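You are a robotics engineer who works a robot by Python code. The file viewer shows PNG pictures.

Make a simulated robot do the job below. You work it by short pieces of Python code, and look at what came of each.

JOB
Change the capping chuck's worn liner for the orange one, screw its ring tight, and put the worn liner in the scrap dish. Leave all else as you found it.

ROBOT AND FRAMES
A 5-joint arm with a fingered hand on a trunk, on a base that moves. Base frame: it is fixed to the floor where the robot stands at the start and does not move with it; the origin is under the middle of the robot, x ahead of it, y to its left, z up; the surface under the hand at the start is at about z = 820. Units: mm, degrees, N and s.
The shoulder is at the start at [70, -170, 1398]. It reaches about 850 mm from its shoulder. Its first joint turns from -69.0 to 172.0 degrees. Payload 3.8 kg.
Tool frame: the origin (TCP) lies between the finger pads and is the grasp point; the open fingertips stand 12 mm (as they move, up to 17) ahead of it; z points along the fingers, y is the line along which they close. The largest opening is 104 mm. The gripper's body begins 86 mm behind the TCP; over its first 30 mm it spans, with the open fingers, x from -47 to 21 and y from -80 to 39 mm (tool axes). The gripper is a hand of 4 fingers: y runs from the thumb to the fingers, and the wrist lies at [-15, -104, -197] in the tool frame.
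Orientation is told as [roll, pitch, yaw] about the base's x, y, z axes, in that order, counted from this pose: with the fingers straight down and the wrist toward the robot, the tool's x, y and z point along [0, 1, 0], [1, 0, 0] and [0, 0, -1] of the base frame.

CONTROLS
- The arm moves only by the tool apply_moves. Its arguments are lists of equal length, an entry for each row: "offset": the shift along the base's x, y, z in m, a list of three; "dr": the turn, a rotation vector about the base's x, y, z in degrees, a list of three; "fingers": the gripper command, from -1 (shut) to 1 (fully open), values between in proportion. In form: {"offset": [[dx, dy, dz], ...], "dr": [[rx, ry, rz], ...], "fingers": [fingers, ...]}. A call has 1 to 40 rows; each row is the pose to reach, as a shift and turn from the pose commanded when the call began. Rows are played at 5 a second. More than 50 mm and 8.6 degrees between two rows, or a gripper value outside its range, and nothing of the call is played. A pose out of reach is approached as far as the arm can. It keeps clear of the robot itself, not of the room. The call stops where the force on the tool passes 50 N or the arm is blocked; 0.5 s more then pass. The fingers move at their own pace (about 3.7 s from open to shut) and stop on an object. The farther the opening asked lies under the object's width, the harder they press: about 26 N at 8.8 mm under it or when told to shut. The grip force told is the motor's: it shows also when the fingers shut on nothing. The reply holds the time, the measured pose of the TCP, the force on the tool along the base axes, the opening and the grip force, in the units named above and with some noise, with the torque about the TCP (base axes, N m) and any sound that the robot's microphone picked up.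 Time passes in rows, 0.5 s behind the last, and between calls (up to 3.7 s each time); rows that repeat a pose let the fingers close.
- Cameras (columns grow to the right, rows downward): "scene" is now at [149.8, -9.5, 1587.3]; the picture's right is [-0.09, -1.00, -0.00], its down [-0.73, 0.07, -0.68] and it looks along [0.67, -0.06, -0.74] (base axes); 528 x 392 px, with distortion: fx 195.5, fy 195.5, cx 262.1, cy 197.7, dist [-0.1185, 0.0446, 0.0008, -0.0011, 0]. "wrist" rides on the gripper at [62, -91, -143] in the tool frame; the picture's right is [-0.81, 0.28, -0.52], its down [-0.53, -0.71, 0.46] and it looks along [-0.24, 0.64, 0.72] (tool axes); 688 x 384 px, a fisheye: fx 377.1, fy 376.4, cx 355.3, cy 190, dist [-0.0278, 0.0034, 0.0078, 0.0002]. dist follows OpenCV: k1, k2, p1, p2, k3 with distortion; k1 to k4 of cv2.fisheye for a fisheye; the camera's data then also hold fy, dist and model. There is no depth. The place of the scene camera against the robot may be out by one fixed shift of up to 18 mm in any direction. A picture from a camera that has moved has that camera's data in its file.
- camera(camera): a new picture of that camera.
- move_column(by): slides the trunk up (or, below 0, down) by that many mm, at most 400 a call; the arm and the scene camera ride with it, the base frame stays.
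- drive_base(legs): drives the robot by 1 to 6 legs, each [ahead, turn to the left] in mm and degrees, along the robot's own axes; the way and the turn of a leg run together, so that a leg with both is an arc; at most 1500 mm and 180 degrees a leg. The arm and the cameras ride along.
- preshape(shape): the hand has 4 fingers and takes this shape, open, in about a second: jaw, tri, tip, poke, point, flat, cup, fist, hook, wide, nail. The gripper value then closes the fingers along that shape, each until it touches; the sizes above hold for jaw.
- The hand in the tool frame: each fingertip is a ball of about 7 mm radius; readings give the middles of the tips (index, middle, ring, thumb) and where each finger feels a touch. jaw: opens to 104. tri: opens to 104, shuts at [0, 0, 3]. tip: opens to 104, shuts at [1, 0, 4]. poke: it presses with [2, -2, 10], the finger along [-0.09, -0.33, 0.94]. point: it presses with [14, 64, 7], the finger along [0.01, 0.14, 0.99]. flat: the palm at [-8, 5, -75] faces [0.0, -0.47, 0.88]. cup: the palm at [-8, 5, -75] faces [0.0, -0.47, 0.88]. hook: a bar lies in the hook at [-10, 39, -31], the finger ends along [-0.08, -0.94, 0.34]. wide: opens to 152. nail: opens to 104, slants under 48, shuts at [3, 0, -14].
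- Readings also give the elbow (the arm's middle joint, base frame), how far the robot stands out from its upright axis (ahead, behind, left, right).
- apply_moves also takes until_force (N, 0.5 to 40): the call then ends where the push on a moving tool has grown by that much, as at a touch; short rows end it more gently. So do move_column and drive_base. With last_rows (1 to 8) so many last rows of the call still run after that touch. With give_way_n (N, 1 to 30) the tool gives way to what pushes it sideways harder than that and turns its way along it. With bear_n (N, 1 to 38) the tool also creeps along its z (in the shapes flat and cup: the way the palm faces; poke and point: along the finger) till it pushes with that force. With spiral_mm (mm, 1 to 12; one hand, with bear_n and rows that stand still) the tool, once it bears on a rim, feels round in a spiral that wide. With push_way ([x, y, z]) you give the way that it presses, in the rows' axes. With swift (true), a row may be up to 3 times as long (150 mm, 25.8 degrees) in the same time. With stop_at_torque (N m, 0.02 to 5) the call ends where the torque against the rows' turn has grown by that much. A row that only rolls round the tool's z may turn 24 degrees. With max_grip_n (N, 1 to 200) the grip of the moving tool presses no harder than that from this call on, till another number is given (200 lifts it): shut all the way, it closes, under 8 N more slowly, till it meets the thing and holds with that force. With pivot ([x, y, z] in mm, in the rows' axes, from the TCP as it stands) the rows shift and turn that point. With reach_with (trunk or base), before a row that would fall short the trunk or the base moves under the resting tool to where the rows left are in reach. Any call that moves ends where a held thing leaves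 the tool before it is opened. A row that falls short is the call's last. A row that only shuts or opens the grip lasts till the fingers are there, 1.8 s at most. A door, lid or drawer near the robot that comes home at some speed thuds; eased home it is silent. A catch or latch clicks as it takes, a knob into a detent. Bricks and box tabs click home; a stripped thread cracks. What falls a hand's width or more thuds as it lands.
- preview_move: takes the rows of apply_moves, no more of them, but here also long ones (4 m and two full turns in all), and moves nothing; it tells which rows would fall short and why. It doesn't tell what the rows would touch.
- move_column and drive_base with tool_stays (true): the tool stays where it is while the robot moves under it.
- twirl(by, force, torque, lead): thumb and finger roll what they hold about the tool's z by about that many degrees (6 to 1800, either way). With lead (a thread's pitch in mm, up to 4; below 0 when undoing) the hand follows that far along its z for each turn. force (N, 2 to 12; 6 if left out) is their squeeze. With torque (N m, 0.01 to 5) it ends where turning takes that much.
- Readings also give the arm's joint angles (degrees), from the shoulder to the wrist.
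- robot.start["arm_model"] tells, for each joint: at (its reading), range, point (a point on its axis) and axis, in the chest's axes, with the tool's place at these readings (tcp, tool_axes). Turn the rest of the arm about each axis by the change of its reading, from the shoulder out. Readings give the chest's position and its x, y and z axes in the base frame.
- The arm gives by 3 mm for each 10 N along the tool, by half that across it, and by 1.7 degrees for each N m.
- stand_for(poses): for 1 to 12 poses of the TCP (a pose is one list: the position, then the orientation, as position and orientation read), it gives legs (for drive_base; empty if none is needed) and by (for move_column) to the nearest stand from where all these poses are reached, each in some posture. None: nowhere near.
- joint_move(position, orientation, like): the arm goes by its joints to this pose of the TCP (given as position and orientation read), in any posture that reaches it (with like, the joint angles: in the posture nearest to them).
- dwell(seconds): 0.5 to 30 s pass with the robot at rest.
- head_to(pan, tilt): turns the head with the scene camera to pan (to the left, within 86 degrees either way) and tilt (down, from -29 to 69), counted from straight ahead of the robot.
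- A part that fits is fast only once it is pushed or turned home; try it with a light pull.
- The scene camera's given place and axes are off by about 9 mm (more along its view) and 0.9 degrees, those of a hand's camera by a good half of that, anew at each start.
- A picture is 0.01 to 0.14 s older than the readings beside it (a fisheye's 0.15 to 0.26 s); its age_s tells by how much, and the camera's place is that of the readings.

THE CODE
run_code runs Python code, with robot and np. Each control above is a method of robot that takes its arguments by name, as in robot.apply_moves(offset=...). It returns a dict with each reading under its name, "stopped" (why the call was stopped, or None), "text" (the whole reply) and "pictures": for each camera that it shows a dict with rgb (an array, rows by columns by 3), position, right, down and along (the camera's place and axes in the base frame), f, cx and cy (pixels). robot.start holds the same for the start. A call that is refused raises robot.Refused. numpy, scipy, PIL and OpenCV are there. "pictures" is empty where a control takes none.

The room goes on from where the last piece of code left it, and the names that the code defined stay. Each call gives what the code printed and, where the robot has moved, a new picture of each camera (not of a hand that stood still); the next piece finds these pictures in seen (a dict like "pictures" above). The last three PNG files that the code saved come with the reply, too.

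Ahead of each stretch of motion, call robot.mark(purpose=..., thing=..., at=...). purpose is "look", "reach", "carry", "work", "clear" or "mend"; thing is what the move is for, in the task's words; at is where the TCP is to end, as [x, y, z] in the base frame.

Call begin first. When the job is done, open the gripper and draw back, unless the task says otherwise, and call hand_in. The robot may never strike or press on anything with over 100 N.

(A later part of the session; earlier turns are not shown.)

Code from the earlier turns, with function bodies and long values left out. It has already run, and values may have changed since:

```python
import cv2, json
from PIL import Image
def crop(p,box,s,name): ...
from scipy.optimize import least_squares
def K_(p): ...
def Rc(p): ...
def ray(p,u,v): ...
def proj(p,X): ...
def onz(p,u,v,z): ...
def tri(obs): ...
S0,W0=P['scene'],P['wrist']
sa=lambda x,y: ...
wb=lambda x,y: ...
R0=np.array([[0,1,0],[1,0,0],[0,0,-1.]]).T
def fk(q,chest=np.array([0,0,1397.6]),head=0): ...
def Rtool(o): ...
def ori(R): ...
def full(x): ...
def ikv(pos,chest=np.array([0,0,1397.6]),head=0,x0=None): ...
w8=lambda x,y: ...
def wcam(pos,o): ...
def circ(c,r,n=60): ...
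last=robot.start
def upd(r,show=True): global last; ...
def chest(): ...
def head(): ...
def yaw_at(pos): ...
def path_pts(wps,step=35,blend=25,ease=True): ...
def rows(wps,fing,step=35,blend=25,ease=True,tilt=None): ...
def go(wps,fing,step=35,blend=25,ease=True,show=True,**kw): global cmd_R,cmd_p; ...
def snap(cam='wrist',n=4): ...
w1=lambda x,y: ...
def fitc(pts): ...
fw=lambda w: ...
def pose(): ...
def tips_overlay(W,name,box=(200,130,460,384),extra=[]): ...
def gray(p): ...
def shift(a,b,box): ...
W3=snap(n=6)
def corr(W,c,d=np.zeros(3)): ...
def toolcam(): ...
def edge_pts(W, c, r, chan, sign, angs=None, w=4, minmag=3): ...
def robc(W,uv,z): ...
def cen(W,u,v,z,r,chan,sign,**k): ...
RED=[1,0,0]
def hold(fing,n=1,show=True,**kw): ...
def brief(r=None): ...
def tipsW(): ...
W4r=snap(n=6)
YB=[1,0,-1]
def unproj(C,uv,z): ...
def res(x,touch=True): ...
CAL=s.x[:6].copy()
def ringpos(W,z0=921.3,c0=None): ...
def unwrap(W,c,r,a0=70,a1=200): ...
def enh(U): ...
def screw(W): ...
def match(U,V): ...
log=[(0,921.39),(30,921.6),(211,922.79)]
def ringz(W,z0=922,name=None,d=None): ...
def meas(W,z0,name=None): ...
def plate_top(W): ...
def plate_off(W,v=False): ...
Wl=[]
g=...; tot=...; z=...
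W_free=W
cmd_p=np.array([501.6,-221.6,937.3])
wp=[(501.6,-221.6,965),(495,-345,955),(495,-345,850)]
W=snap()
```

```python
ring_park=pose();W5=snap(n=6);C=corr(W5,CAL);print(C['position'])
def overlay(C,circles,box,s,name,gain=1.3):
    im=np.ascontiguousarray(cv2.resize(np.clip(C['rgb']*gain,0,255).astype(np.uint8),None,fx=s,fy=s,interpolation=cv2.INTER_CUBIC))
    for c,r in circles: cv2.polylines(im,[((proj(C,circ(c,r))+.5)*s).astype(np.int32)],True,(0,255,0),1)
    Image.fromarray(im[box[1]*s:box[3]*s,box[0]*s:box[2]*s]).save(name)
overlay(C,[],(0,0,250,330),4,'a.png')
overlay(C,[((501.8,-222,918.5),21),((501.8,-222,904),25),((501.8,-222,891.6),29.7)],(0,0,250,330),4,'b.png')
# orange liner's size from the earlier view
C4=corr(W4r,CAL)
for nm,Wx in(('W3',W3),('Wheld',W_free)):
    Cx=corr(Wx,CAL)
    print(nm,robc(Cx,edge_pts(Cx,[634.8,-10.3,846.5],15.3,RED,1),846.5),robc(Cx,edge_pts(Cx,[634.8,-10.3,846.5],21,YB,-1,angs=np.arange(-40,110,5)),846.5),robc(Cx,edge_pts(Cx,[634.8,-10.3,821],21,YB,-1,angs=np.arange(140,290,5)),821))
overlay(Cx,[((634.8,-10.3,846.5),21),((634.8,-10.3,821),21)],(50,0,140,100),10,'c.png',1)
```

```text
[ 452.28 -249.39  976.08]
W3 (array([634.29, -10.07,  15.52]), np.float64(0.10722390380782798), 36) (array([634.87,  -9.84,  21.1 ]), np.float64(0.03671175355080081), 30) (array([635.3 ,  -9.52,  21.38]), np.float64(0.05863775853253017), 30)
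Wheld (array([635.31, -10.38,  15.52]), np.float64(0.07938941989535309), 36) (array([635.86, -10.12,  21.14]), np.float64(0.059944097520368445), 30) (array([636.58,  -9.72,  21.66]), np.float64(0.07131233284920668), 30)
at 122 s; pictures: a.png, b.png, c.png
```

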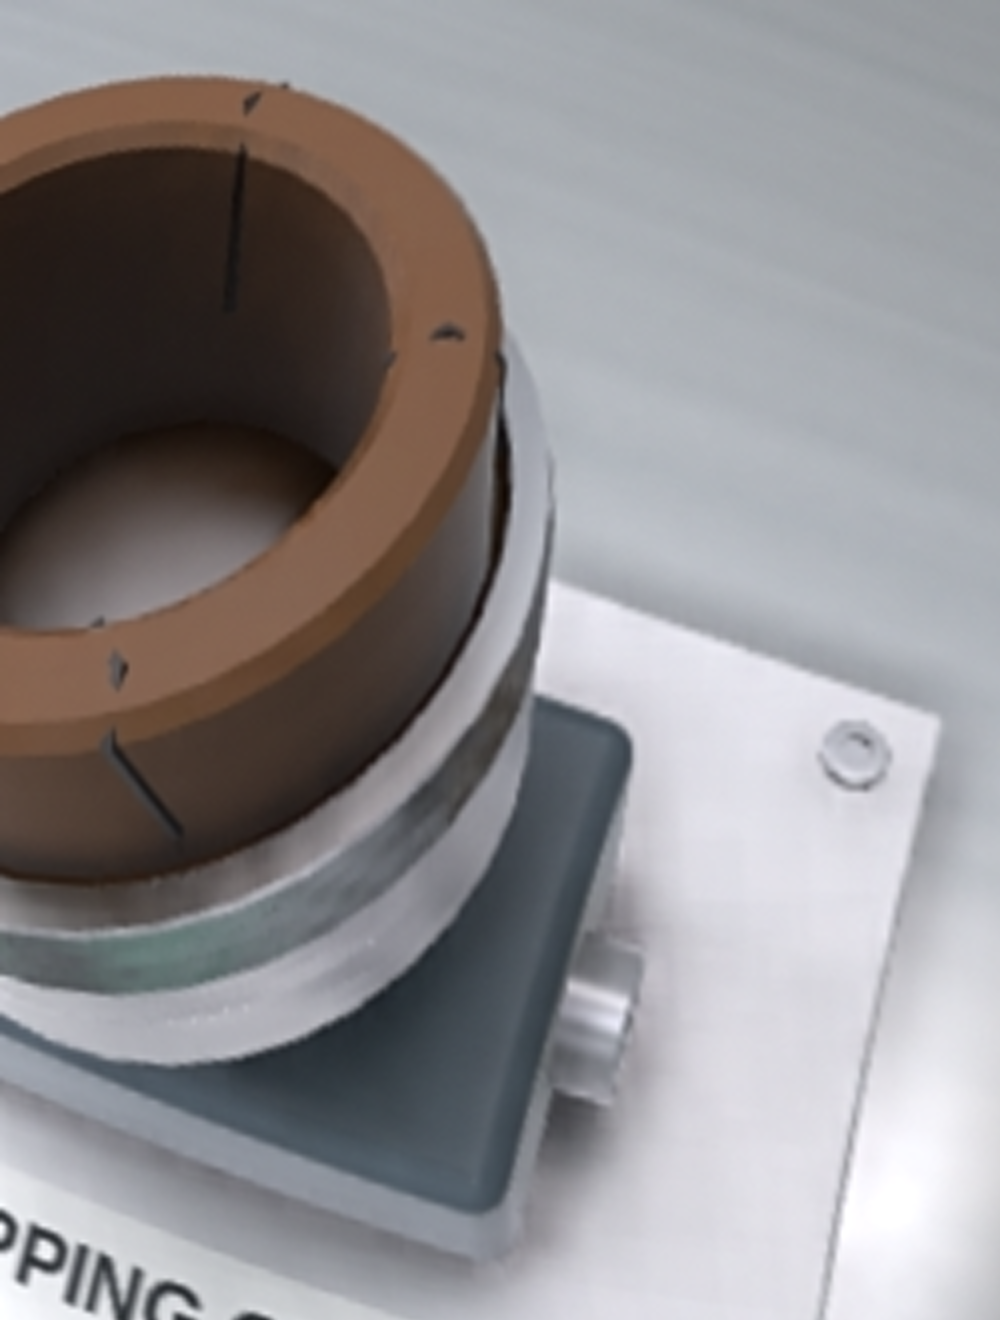

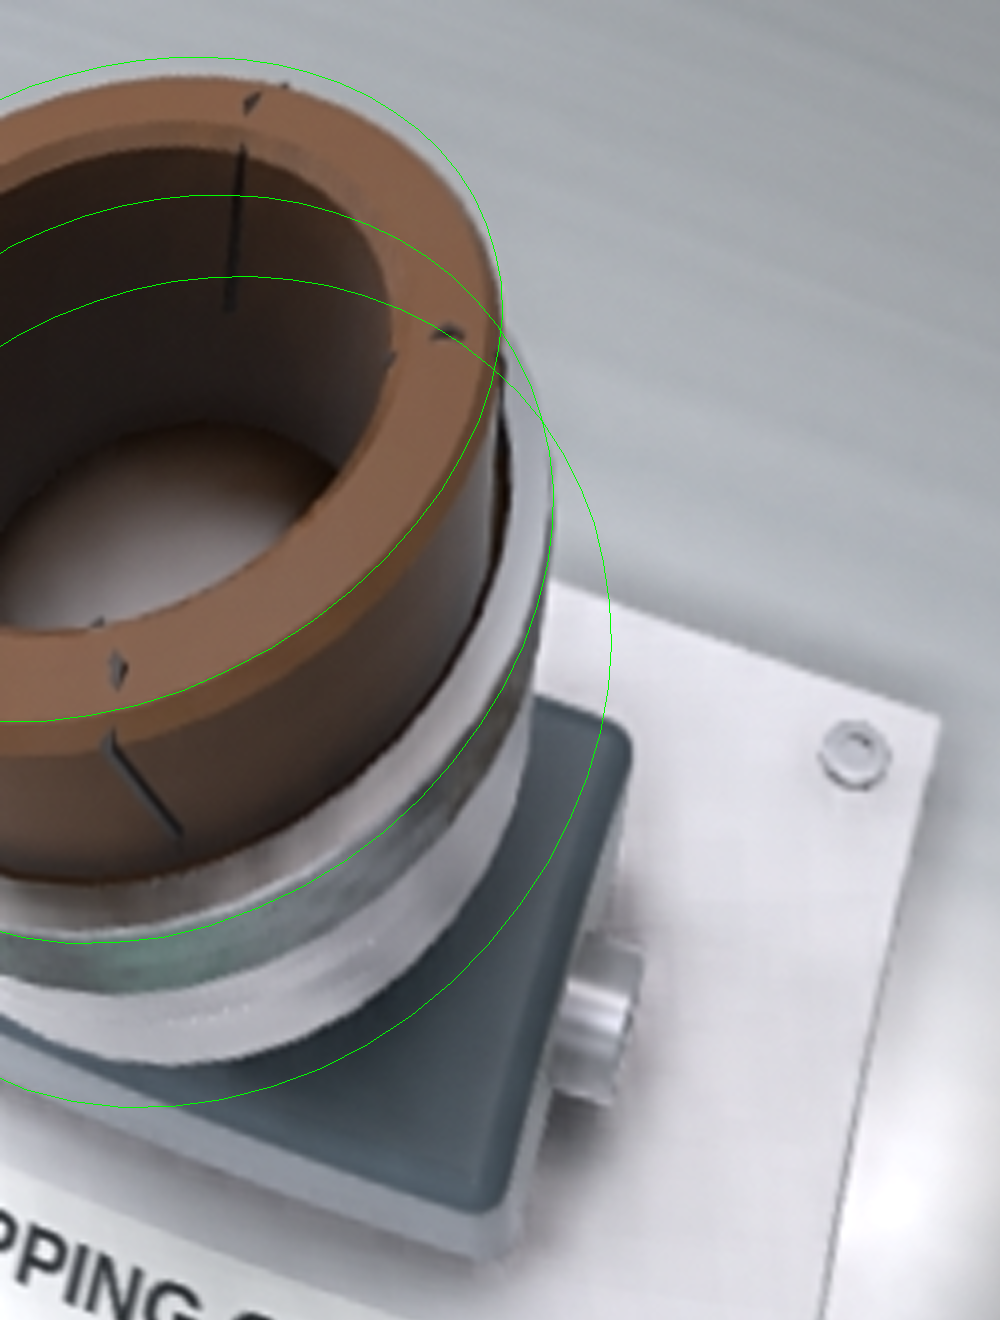

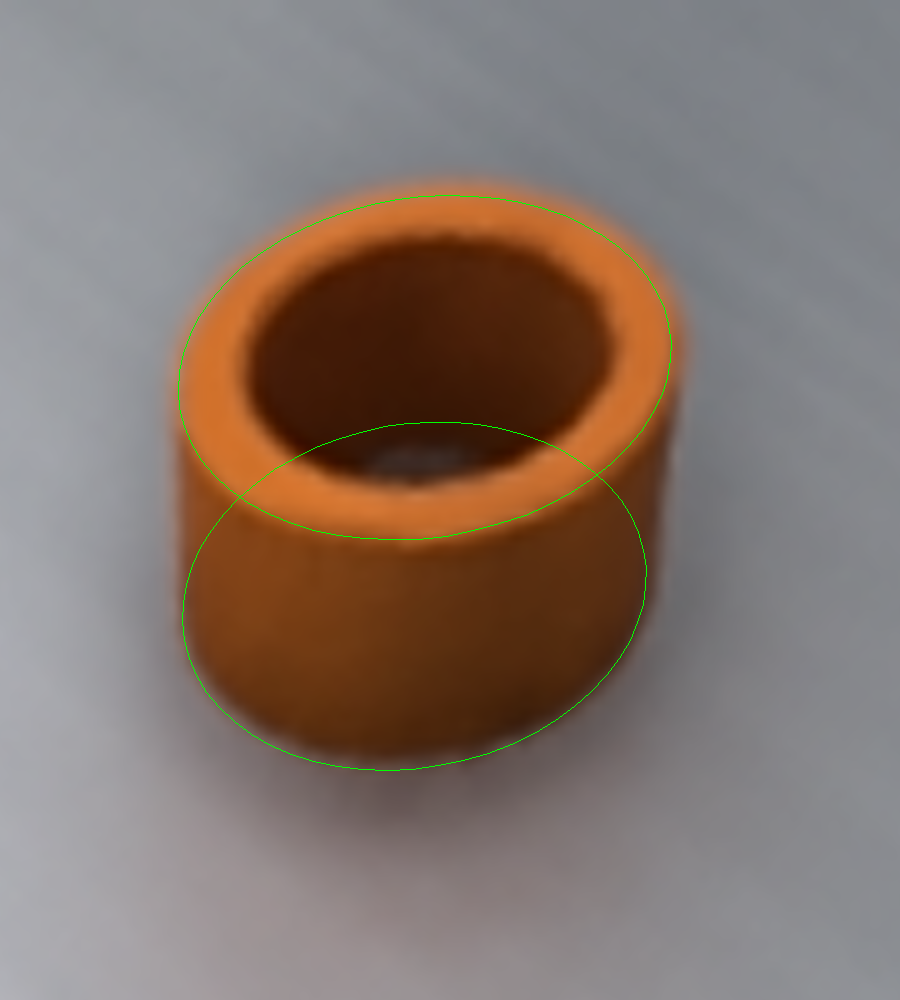

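```python
cmd_p=np.array([495,-345,840.5]);cmd_R=Rtool([0,0,-29.8])
robot.mark(purpose='clear',thing="chuck's ring",at=[495,-345,900])
hold(fw(68),1,show=False);brief()
W6=snap()
robot.mark(purpose='reach',thing="worn liner",at=[501.8,-221.7,916.5])
wp=[(495,-345,948),(501.8,-221.7,956),(501.8,-221.7,916.6)]
print(robot.preview_move(**rows(wp,-1,blend=40)[0])['text'])
go(wp,fw(68),step=32,blend=40,show=False);brief()
W=snap();tips_overlay(corr(W,CAL),'a.png',extra=[((501.8,-222,918),20.5),((501.8,-222,904),24.7)])
```

```text
time_s: 123.8
position: [494.6, -344.9, 840.4]
orientation: [0.3, 0.0, -30.2]
wrist_force: [0.3, -0.7, 0.1]
mean force: [0.06, -0.08, 0.25]
moment: [0.0, -0.02, 0.04]
gripper_width: 66.6
finger_force: 0.0
fingertips: [[-0.2, 41.1, 3.8], [-9.3, -4.6, -48.5], [-25.5, -7.2, -56.1], [-0.1, -43.3, 3.7]]
joint angles: [3.0, 19.9, 0.0, 83.5, 0.0, -54.9, 35.0]
chest position: [0.1, -0.3, 1399.0]
every row is in reach
fingertips at the last pose, as now bent (base frame): [[542.0, -231.0, 912.0], [496.0, -230.0, 964.0], [489.0, -245.0, 972.0], [460.0, -213.0, 913.0]]
aim [ 501.8 -221.7  916.6] [  0.     0.   -12.01] stopped None
time_s: 126.5
position: [500.4, -221.5, 916.6]
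orientation: [0.2, 0.0, -12.4]
wrist_force: [-0.4, -0.8, 0.2]
moment: [-0.02, 0.03, -0.01]
gripper_width: 66.6
finger_force: 0.1
fingertips: [[-0.2, 41.1, 3.8], [-9.1, -3.8, -46.5], [-25.5, -7.2, -56.1], [0.9, -41.9, 2.9]]
joint angles: [2.6, 8.6, 0.0, 103.6, 0.0, -70.1, 14.9]
chest position: [0.1, 0.0, 1399.0]
at 127 s; pictures: scene, wrist, a.png
```

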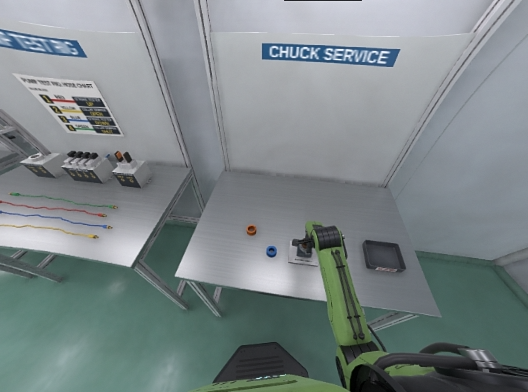

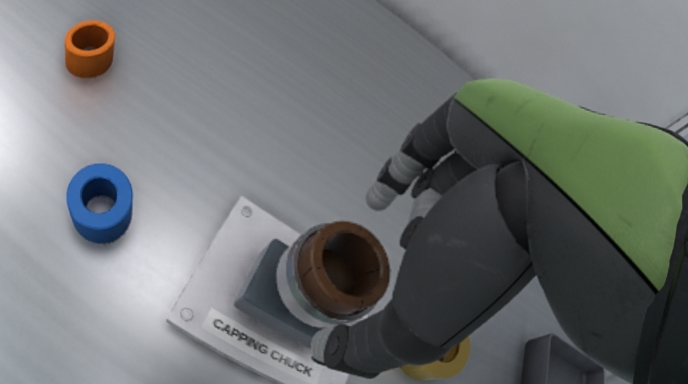

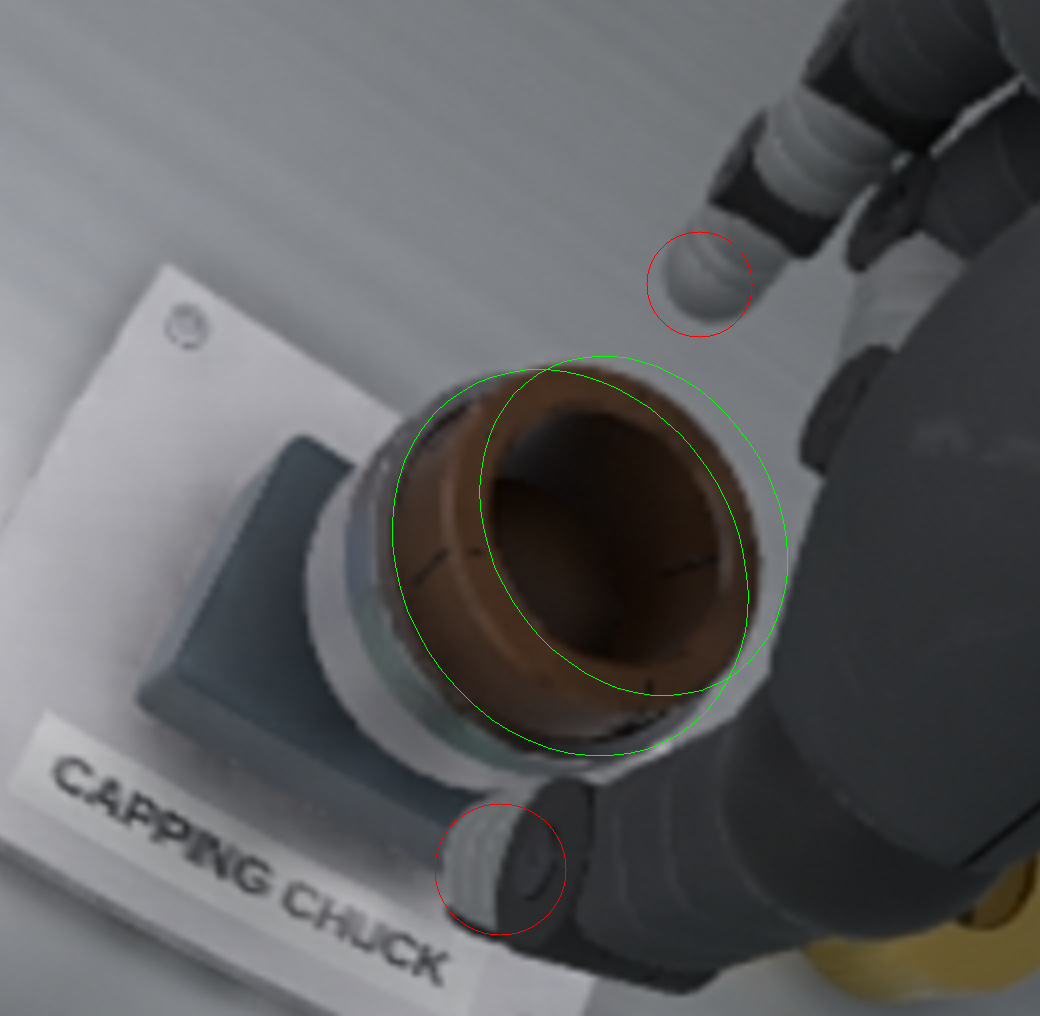

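```python
hold(-1,1,show=False,max_grip_n=8);brief();print(tipsW())
W7=snap(n=6);liner_pick=pose();tips_overlay(corr(W7,CAL),'a.png',extra=[((501.8,-222,918),20.5),((501.8,-222,904),24.7)]);plate_off(W7,True)
```

```text
time_s: 128.4
position: [500.7, -222.0, 916.8]
orientation: [0.2, -0.1, -12.4]
wrist_force: [0.3, 0.5, 0.2]
mean force: [-0.01, 0.06, 0.2]
moment: [-0.03, 0.02, -0.01]
gripper_width: 39.5
finger_force: 6.0
fingertips: [[0.9, 24.7, 4.0], [-8.8, -4.2, -50.6], [-24.2, -7.1, -58.7], [0.9, -28.2, 3.2]]
touch: [[0.4, 21.2, 4.1], -, -, [1.8, -21.5, 2.8]]
joint angles: [2.7, 8.6, 0.0, 103.6, 0.0, -70.1, 14.9]
chest position: [0.1, -0.3, 1399.0]
(array([ 525.03, -226.41,  912.85]), array([ 473.36, -215.06,  913.55]), array([ 499.19, -220.73,  913.2 ]))
[ 0.4   0.45  0.93 -0.6   0.4   0.97]
at 128 s; pictures: scene, wrist, a.png
```

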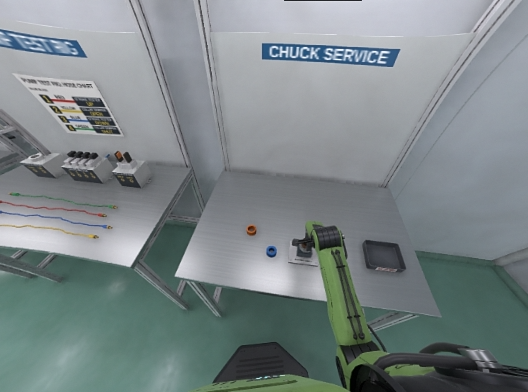

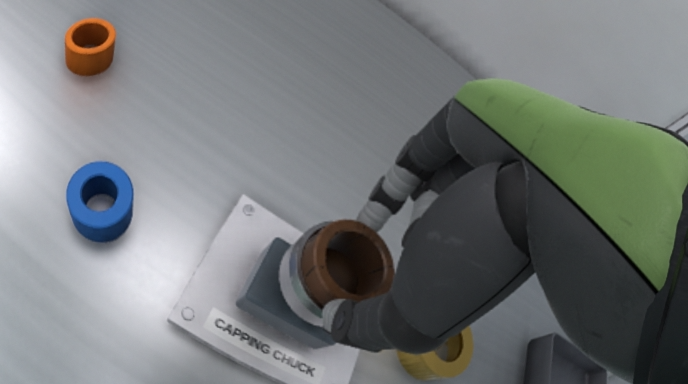

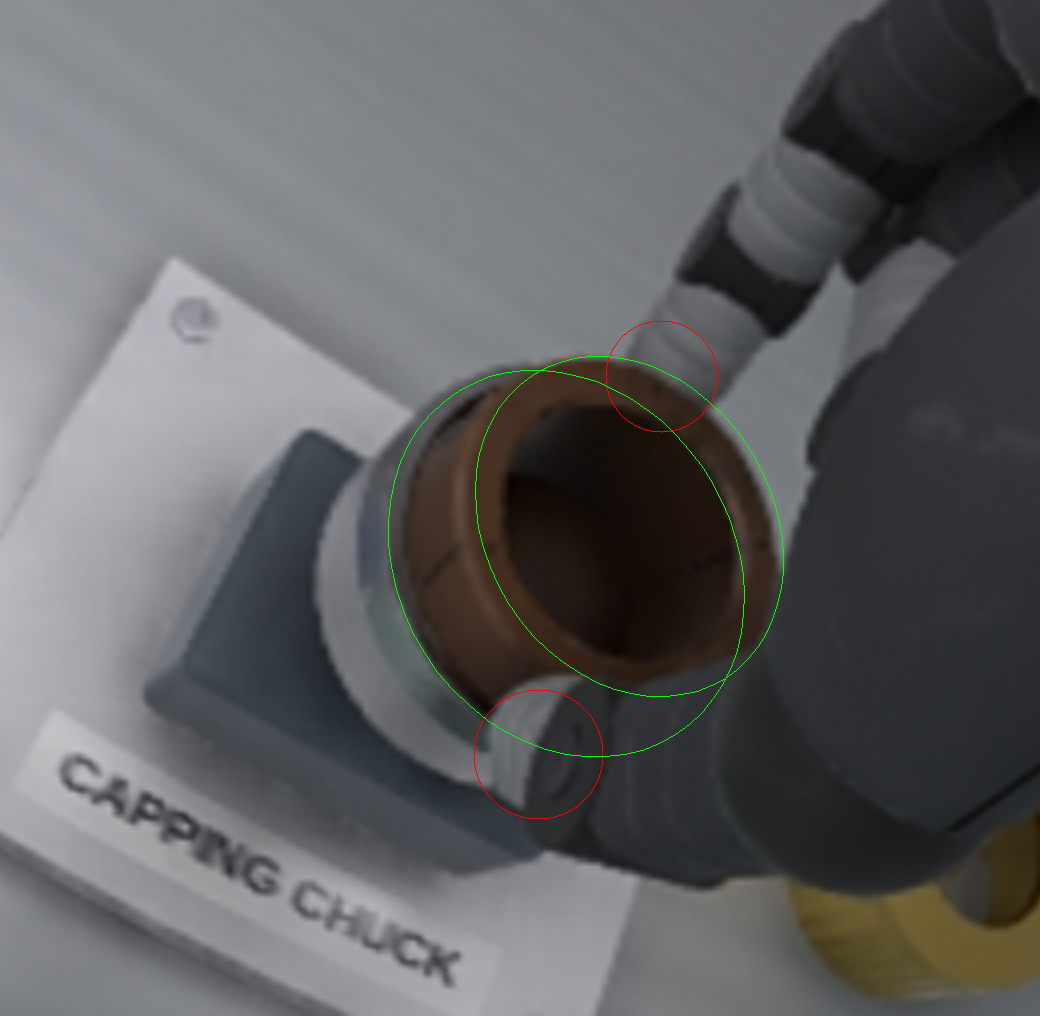

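```python
S2=snap('scene',8)
# correct the scene camera by points known from the hand camera and touch
kn=[((634.8,-10.3,846.5),sa(128,173)),((520,-87.5,846.5),sa(248,301)),((565.3,-174.6,833),sa(360,244)),((502,-222,921.3),sa(462,251))]
def rs(c): return np.r_[c[:3]/6,c[3:]/.6,np.concatenate([(proj(corr(S0,c),X)[0]-uv)/.3 for X,uv in kn])]
s=least_squares(rs,np.zeros(6));CS=s.x;print(CS,s.cost)
SC=corr(S2,CS)
crop(S2,(350,228,420,282),14,'a.png');crop(W7,(500,310,640,384),7,'b.png')
print(tri([(corr(W7,CAL),551,335),(corr(W0,CAL),531,289),(corr(S0,CS),*sa(815,241))]))
for c in [(815,241),(1008,262),(1056,412),(845,385)]: print('dish',onz(corr(S0,CS),*sa(*c),848))
robot.mark(purpose='carry',thing="worn liner",at=[462,-555,846])
go([(501.8,-221.7,934)],-1,step=4,ease=False,show=False,until_force=6);brief()
```

```text
[ 3.96  4.24 -4.75 -0.33  0.24  0.21] 2.291055934686754
(array([ 519.67, -507.88,  846.65]), [np.float64(2.306506387089729), np.float64(2.4792420568385234), np.float64(1.7504401030551302)])
dish [ 519.44 -509.09  848.  ]
dish [ 484.   -650.44  848.  ]
dish [ 372.34 -621.08  848.  ]
dish [ 410.34 -481.48  848.  ]
aim [ 501.8 -221.7  934. ] [  0.     0.   -12.47] stopped None
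time_s: 129.8
position: [501.5, -221.3, 933.5]
orientation: [0.1, -0.1, -12.5]
wrist_force: [0.3, 1.2, -0.8]
moment: [0.02, 0.01, 0.02]
gripper_width: 37.7
finger_force: 6.8
fingertips: [[-0.2, 25.8, 4.1], [-9.1, -2.3, -59.1], [-25.1, -4.5, -65.9], [0.9, -28.2, 3.2]]
touch: [[1.3, 20.7, 3.8], -, -, [2.5, -22.9, 2.8]]
joint angles: [3.3, 8.8, 0.0, 106.1, 0.0, -73.2, 14.9]
chest position: [0.1, -0.2, 1399.0]
at 130 s; pictures: scene, wrist, a.png, b.png
```

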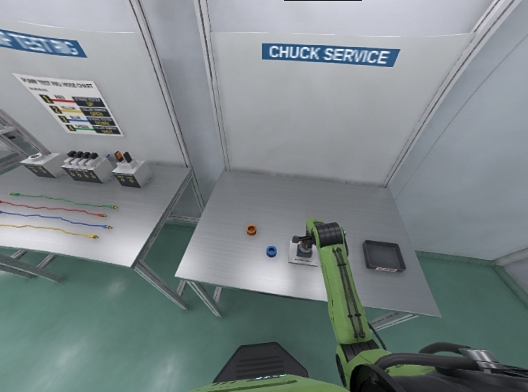

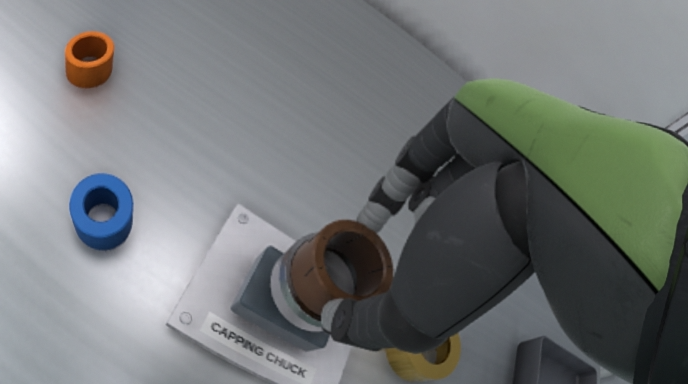

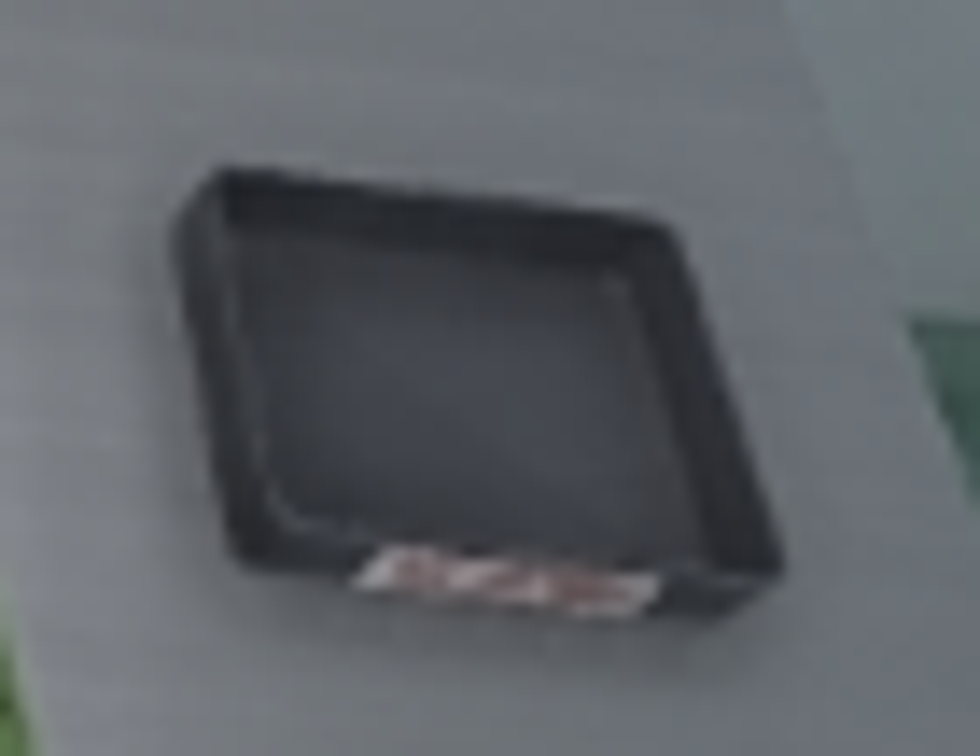

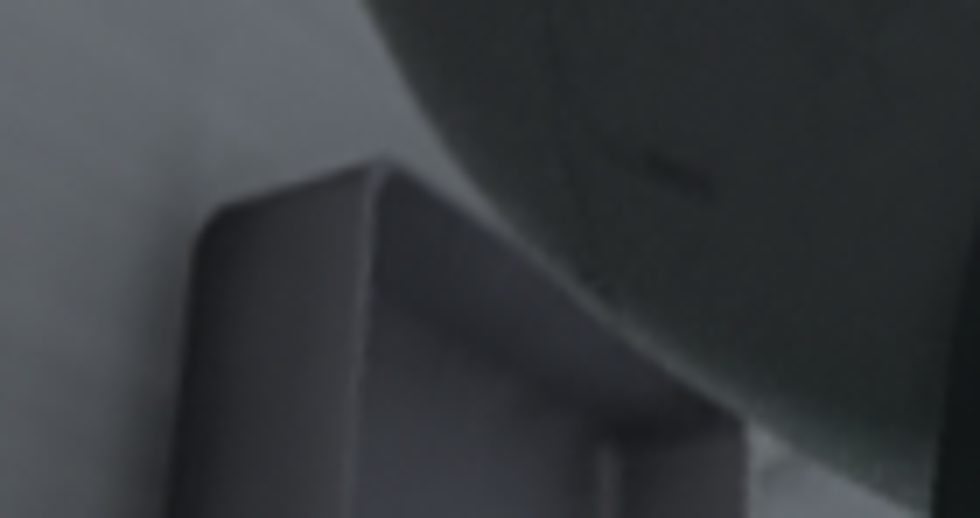

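```python
robot.mark(purpose='carry',thing="worn liner",at=[450,-560,847])
wp=[(501.8,-221.7,962),(450,-560,912),(450,-560,858)]
a=rows(wp,-1,step=36,blend=35)[0];print(len(a['dr']),np.abs(np.diff(np.array(a['dr'])[:,2])).max())
pv=robot.preview_move(**a)['text'];print(pv)
if pv.startswith('every'):
    go(wp,-1,step=36,blend=35,show=False);brief()
    if not last['stopped']:
        go([(450,-560,840)],-1,step=2.5,ease=False,show=False,until_force=2.5);brief()
```

```text
18 8.4064038997709
every row is in reach
fingertips at the last pose, as now bent (base frame): [[455.0, -585.0, 853.0], [441.0, -560.0, 916.0], [424.0, -561.0, 923.0], [444.0, -533.0, 854.0]]
aim [ 450. -560.  858.] [  0.     0.   -77.04] stopped None
time_s: 133.7
position: [449.9, -558.8, 856.9]
orientation: [-0.2, 0.2, -77.1]
wrist_force: [-0.2, -0.2, 0.0]
moment: [-0.02, 0.0, -0.01]
gripper_width: 37.7
finger_force: 7.7
fingertips: [[-0.2, 25.8, 4.1], [-9.1, -2.3, -59.1], [-25.1, -4.5, -65.9], [0.9, -28.2, 3.2]]
touch: [[1.0, 20.4, 3.4], -, -, [2.0, -21.8, 3.3]]
joint angles: [11.5, 35.8, 0.0, 62.1, 0.0, -63.9, 72.8]
chest position: [0.1, -0.4, 1399.0]
aim [ 450. -560.  840.] [  0.     0.   -72.81] stopped stopped in row 5: the force on the tool changed by as much as was asked; the commanded pose now lies on the row's line, as far along as the tool got
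time_s: 135.2
position: [449.1, -559.3, 850.8]
orientation: [0.2, 0.0, -75.3]
wrist_force: [0.1, 0.6, 1.7]
moment: [0.0, 0.03, 0.0]
gripper_width: 37.8
finger_force: 7.9
fingertips: [[-0.2, 25.8, 4.1], [-9.1, -2.3, -59.1], [-25.1, -4.5, -65.9], [0.9, -28.2, 3.2]]
touch: [[1.0, 20.7, 4.0], -, -, [1.0, -21.7, 3.4]]
joint angles: [11.4, 35.6, 0.0, 60.7, 0.0, -61.1, 71.6]
chest position: [-0.1, 0.0, 1398.9]
stopped in row 5: the force on the tool changed by as much as was asked; the commanded pose now lies on the row's line, as far along as the tool got
at 135 s; pictures: scene, wrist
```

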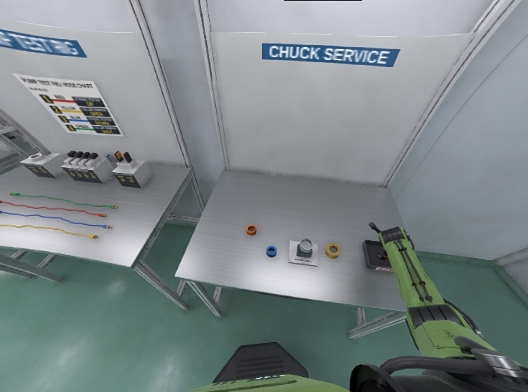

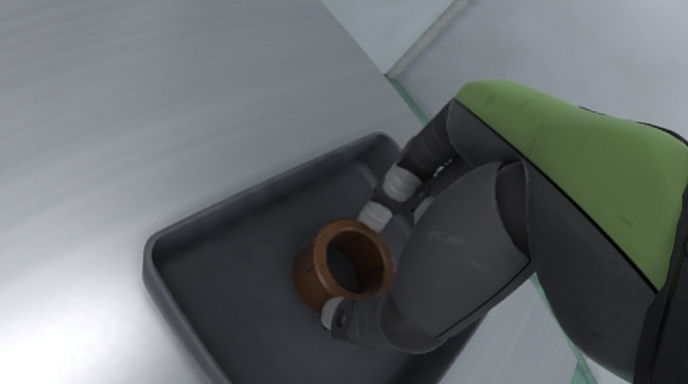

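```python
cmd_p=np.array([450,-560,850.8]);cmd_R=Rtool([0,0,-75.3])
robot.mark(purpose='clear',thing="worn liner",at=[450,-560,885])
hold(fw(56),1,show=False);brief()
robot.mark(purpose='reach',thing="orange liner",at=[635.3,-10,846.5])
wp=[(450,-560,895),(560,-235,965),(635.3,-10,915),(635.3,-10,876)]
for st in(40,36,32,28):
    a=rows(wp,fw(56),step=st,blend=60)[0];m=np.abs(np.diff(np.r_[0,np.array(a['dr'])[:,2]])).max()
    if m<8.5:break
print(st,len(a['dr']),m);print(path_pts([cmd_p]+wp,st,60))
pv=robot.preview_move(**a)['text'];print(pv)
if pv.startswith('every'):
    go(wp,fw(56),step=st,blend=60,show=False);brief()
    W8=snap(n=6);tips_overlay(corr(W8,CAL),'a.png',extra=[((635.3,-10,846.5),21),((635.3,-10,821),21)])
```

```text
time_s: 136.6
position: [449.3, -559.5, 850.6]
orientation: [0.1, 0.0, -75.4]
wrist_force: [-0.4, 0.5, -0.2]
mean force: [0.06, 0.16, 0.83]
moment: [0.03, 0.06, -0.01]
gripper_width: 55.5
finger_force: 0.1
fingertips: [[0.3, 36.2, 4.2], [-9.1, -4.0, -47.6], [-25.1, -7.4, -55.7], [0.0, -35.8, 3.3]]
joint angles: [11.4, 35.6, 0.0, 60.7, 0.0, -61.1, 71.6]
chest position: [0.1, -0.4, 1399.0]
40 25 7.55461644226823
[[ 450.   -560.    853.89]
 [ 450.   -560.    862.83]
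 [ 450.08 -559.77  877.1 ]
 [ 452.77 -551.82  893.67]
 [ 459.79 -531.09  901.23]
 [ 468.34 -505.8   906.67]
 [ 477.94 -477.45  912.78]
 [ 488.41 -446.51  919.44]
 [ 499.61 -413.44  926.57]
 [ 511.36 -378.72  934.05]
 [ 523.51 -342.82  941.78]
 [ 535.9  -306.21  949.66]
 [ 548.41 -269.21  956.67]
 [ 560.98 -231.92  958.82]
 [ 573.24 -195.41  955.63]
 [ 584.9  -160.6   948.47]
 [ 595.96 -127.54  941.12]
 [ 606.32  -96.6   934.24]
 [ 615.8   -68.25  927.95]
 [ 624.26  -42.98  922.33]
 [ 631.47  -21.46  916.69]
 [ 635.07  -10.69  902.26]
 [ 635.3   -10.    888.03]
 [ 635.3   -10.    879.09]
 [ 635.3   -10.    876.  ]]
every row is in reach
fingertips at the last pose, as now bent (base frame): [[668.0, 2.0, 872.0], [634.0, -20.0, 924.0], [637.0, -36.0, 932.0], [601.0, -22.0, 873.0]]
aim [635.3 -10.  876. ] [ 0.   0.  19.9] stopped None
time_s: 142.2
position: [634.7, -7.7, 874.7]
orientation: [-0.1, -0.2, 20.2]
wrist_force: [-0.4, -0.1, 0.2]
moment: [-0.01, 0.01, 0.01]
gripper_width: 55.3
finger_force: 0.1
fingertips: [[0.3, 36.2, 4.2], [-9.1, -4.0, -47.6], [-25.1, -7.4, -55.7], [0.0, -35.8, 3.3]]
joint angles: [30.6, -12.0, 0.0, 53.5, 0.0, -48.9, -17.4]
chest position: [0.2, -0.1, 1399.0]
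at 142 s; pictures: scene, wrist, a.png
```

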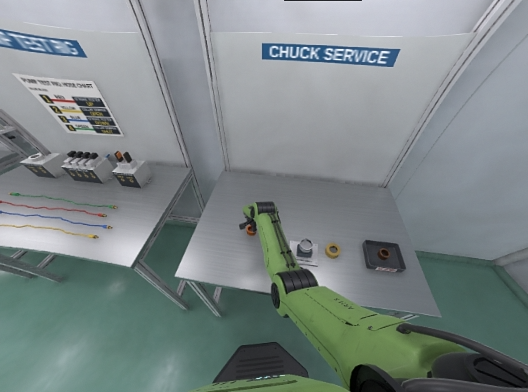

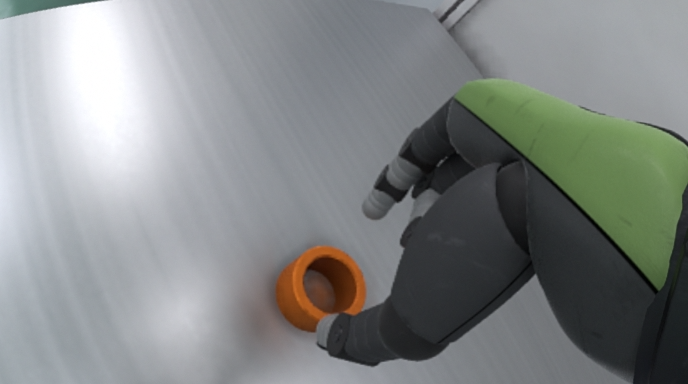

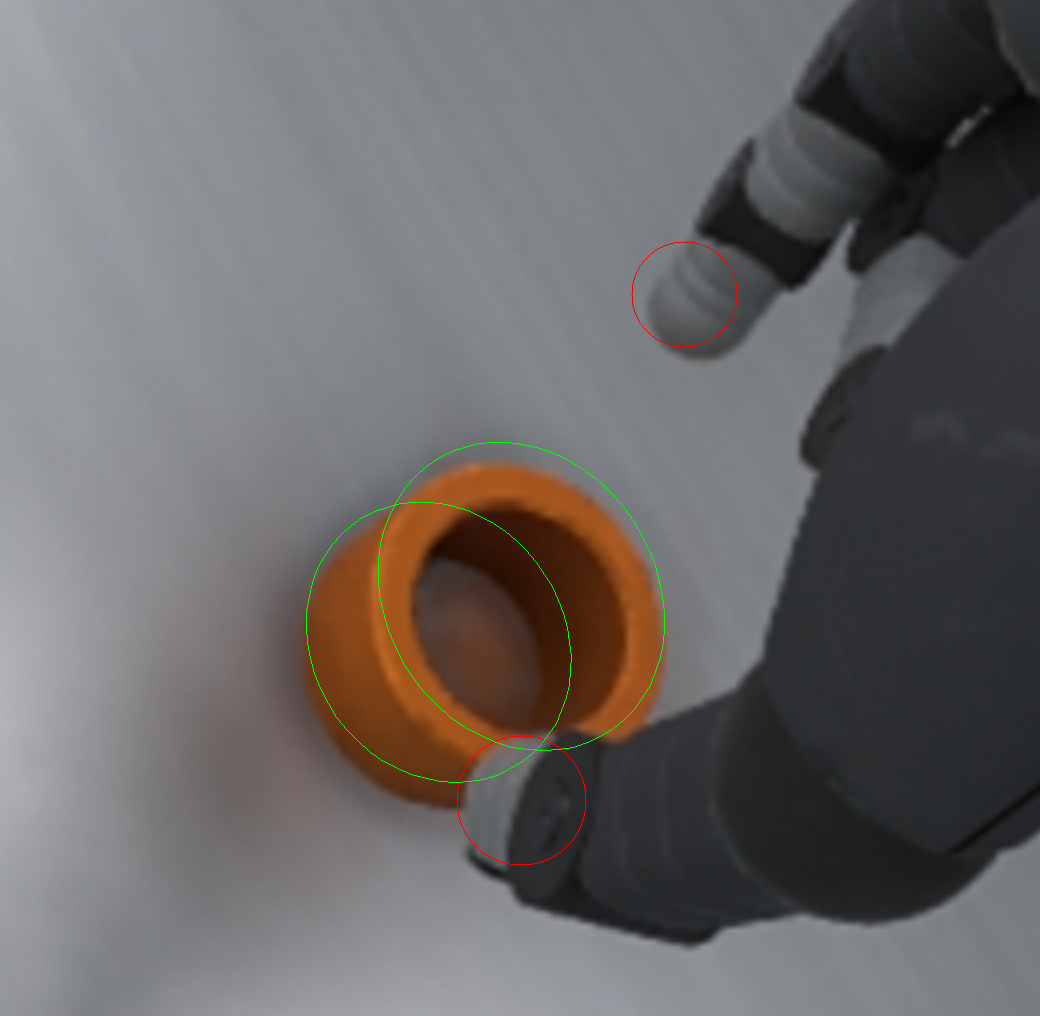

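```python
C=corr(W8,CAL);print(C['position'],pose()[1].T@(W8['position']-pose()[0]))
e=edge_pts(C,[632.3,-10.5,846.5],15.4,RED,1,angs=np.r_[-110:180:6],w=5);e2=edge_pts(C,[632.3,-10.5,846.5],21,YB,-1,angs=np.r_[-90:60:6],w=5);e3=edge_pts(C,[632.3,-10.5,822],21,YB,-1,angs=np.r_[90:200:6],w=5)
for z in(844,846.5,848):print(z,robc(C,e,z),robc(C,e2,z),robc(C,e3,z-24))
C7=corr(W7,CAL);e=edge_pts(C7,[501.3,-221.5,917],15.4,RED,1,angs=np.r_[-90:170:6],w=4,minmag=1.5)
for z in(915,917,918):x=robc(C7,e,z)[0];print(z,x,liner_pick[1].T@(np.r_[x[:2],z]-liner_pick[0]))
```

```text
[ 532.07   18.93 1010.8 ] [  60.83  -91.36 -142.73]
844 (array([633.41, -12.38,  15.71]), np.float64(0.1027318502247212), 49) (array([633.53, -12.35,  21.67]), np.float64(0.028928644707697515), 25) (array([633.49, -12.52,  21.76]), np.float64(0.02915815570477065), 19)
846.5 (array([631.89, -11.91,  15.47]), np.float64(0.10123381209718652), 49) (array([632.01, -11.88,  21.34]), np.float64(0.028609632698348264), 25) (array([632.16, -12.11,  21.47]), np.float64(0.02876812590914568), 19)
848 (array([630.98, -11.62,  15.33]), np.float64(0.10033331796569556), 49) (array([631.09, -11.6 ,  21.15]), np.float64(0.02841653474517969), 25) (array([631.37, -11.87,  21.3 ]), np.float64(0.028534262294687807), 19)
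915 [ 501.83 -221.89   15.71] [0.35 1.08 1.8 ]
917 [ 500.8  -220.77   15.48] [ 1.23 -0.16 -0.2 ]
918 [ 500.29 -220.21   15.37] [ 1.66 -0.78 -1.2 ]
at 142 s; pictures: none, as the robot has not moved
```

```python
robot.mark(purpose='reach',thing="orange liner",at=[632,-12.4,846.3])
go([(632.6,-13.3,862),(632.3,-13.7,847)],fw(56),step=11,show=False);brief()
W9=snap();C=corr(W9,CAL)
e=edge_pts(C,[632,-12,846.5],15.4,RED,1,angs=np.r_[-70:180:6],w=5);x=robc(C,e,846.5)[0];p,R=pose();print(x,R.T@(np.r_[x[:2],846.5]-p),R.T@(np.r_[632,-11.9,846.5]-p))
tips_overlay(C,'a.png',extra=[((632,-11.9,846.5),21)])
```

```text
aim [632.3 -13.7 847. ] [ 0.    0.   18.65] stopped None
time_s: 143.8
position: [632.7, -12.6, 847.1]
orientation: [0.1, 0.1, 18.9]
wrist_force: [0.1, 0.0, -0.3]
moment: [-0.02, 0.04, -0.04]
gripper_width: 55.3
finger_force: 0.1
fingertips: [[0.3, 36.2, 4.2], [-9.1, -4.0, -47.6], [-25.1, -7.4, -55.7], [0.0, -35.8, 3.3]]
joint angles: [31.6, -11.3, 0.0, 46.1, 0.0, -42.2, -16.0]
chest position: [0.1, -0.1, 1399.0]
[633.53 -12.12  15.66] [0.18 0.94 0.6 ] [ 0.89 -0.43  0.6 ]
at 144 s; pictures: scene, wrist, a.png
```

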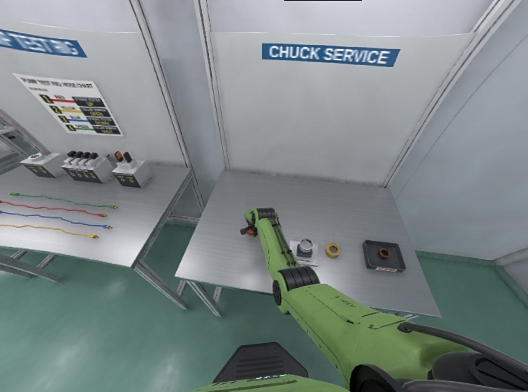

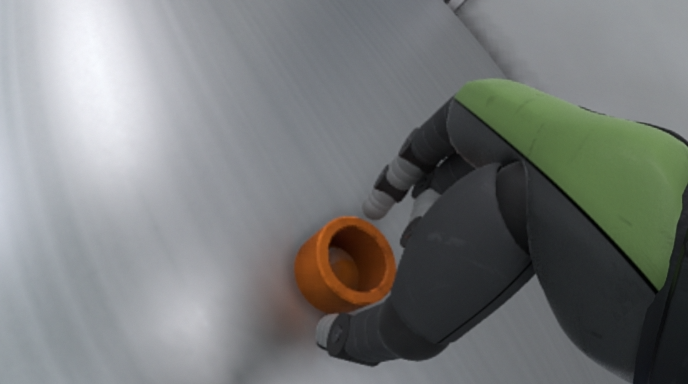

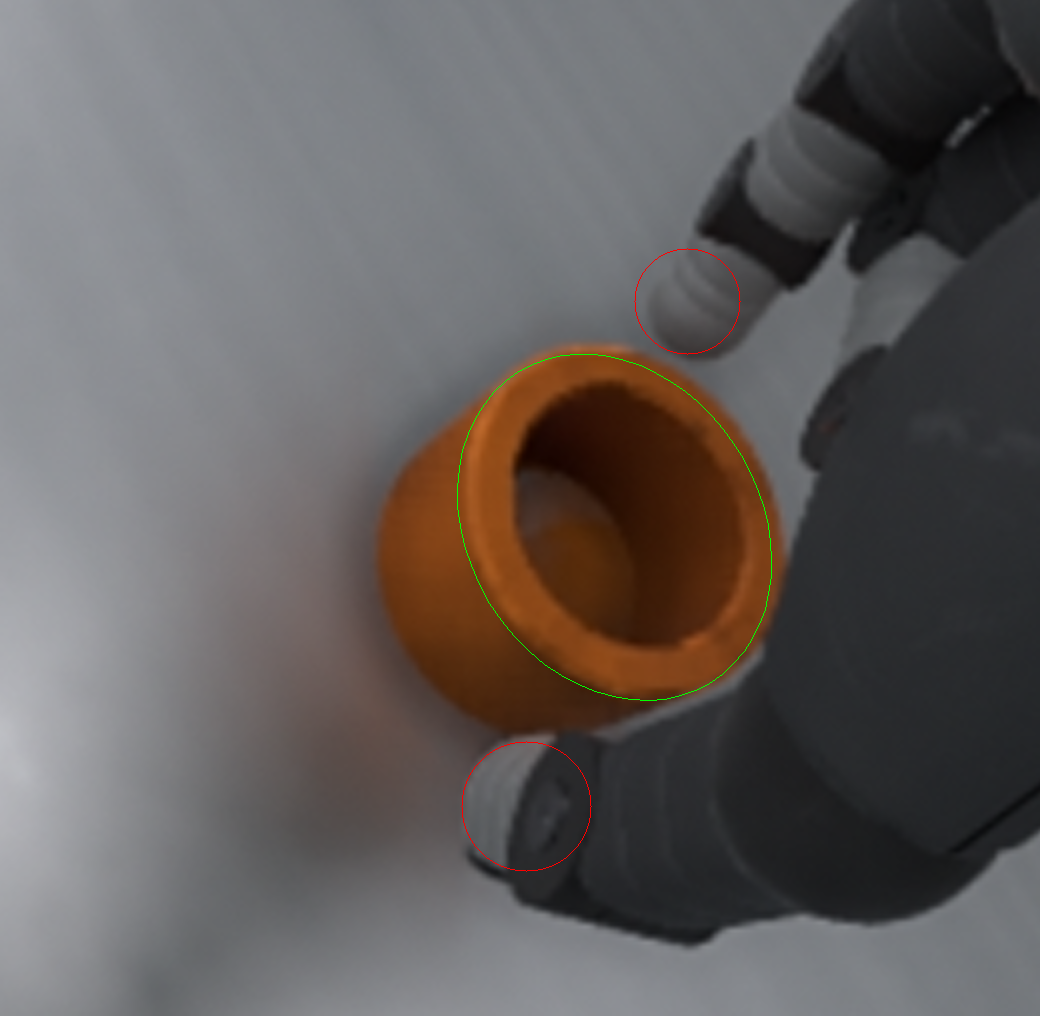

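```python
hold(-1,1,show=False,max_grip_n=8);brief()
W10=snap()
def inhand_liner(W,z=0):
    C=corr(toolcam(),CAL);C['rgb']=W['rgb']
    F=R0 # express in a z-up frame with yaw 0
    C['position']=F@C['position']
    for k in('right','down','along'):C[k]=F@C[k]
    e=edge_pts(C,[0,1,z],15.4,RED,1,angs=np.r_[-80:170:6],w=5,minmag=1.5);e3=edge_pts(C,[0,1,z-24],21.4,YB,-1,angs=np.r_[70:170:5],w=5,minmag=1.5)
    print('in hand (ahead,left,r): top',robc(C,e,z)[0],'bottom',robc(C,e3,z-24)[0] if len(e3)>5 else None)
inhand_liner(W7);inhand_liner(W10)
if 35<last['gripper_width']<43:
    robot.mark(purpose='carry',thing="orange liner",at=[501,-221.6,917])
    wp=[(632.3,-13.7,915),(501.5,-221.7,975),(501.5,-221.7,939)]
    pv=robot.preview_move(**rows(wp,-1,step=32,blend=45)[0])['text'];print(pv)
    if pv.startswith('every'):
        go(wp,-1,step=32,blend=45,show=False);upd(robot.dwell(seconds=.5),False);brief()
        W11=snap(n=6);inhand_liner(W11);plate_off(W11,True);tips_overlay(corr(W11,CAL),'a.png',extra=[((501.2,-221.3,903.5),24.7)])
```

```text
time_s: 145.3
position: [632.7, -12.6, 847.1]
orientation: [0.1, 0.1, 18.9]
wrist_force: [0.3, -0.1, -0.6]
mean force: [0.16, 0.02, -0.13]
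moment: [0.01, 0.0, -0.05]
gripper_width: 38.6
finger_force: 7.9
fingertips: [[-0.1, 24.3, 3.8], [-8.9, -2.8, -52.6], [-24.4, -6.9, -58.8], [-0.3, -28.3, 3.5]]
touch: [[0.9, 18.9, 3.5], -, -, [-1.0, -22.2, 2.7]]
joint angles: [31.6, -11.3, 0.0, 46.1, 0.0, -42.2, -16.0]
chest position: [0.2, -0.1, 1399.0]
in hand (ahead,left,r): top [-1.6   1.67 15.56] bottom [ 1.56  0.79 20.34]
in hand (ahead,left,r): top [-0.69  1.03 15.61] bottom [-0.8   0.83 21.45]
every row is in reach
fingertips at the last pose, as now bent (base frame): [[525.0, -227.0, 935.0], [496.0, -230.0, 991.0], [489.0, -245.0, 999.0], [474.0, -216.0, 936.0]]
aim [ 501.5 -221.7  939. ] [  0.     0.   -12.65] stopped None
time_s: 149.5
position: [501.6, -220.8, 938.6]
orientation: [0.3, -0.3, -12.6]
wrist_force: [0.0, -0.1, -0.8]
mean force: [0.04, 0.39, -0.21]
moment: [0.05, 0.02, -0.01]
gripper_width: 36.6
finger_force: 7.4
fingertips: [[-0.1, 24.3, 3.8], [-9.2, -1.9, -58.2], [-24.8, -3.8, -66.5], [-0.3, -28.3, 3.5]]
touch: [[0.2, 20.7, 3.5], -, -, [-1.2, -22.3, 3.1]]
joint angles: [3.5, 8.8, 0.0, 107.0, 0.0, -74.2, 15.1]
chest position: [0.1, -0.2, 1399.0]
in hand (ahead,left,r): top [-1.16  0.94 15.53] bottom [-1.2   0.98 21.46]
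[-0.85  0.65  0.95 -1.15  0.7   0.96]
at 150 s; pictures: scene, wrist, a.png
```

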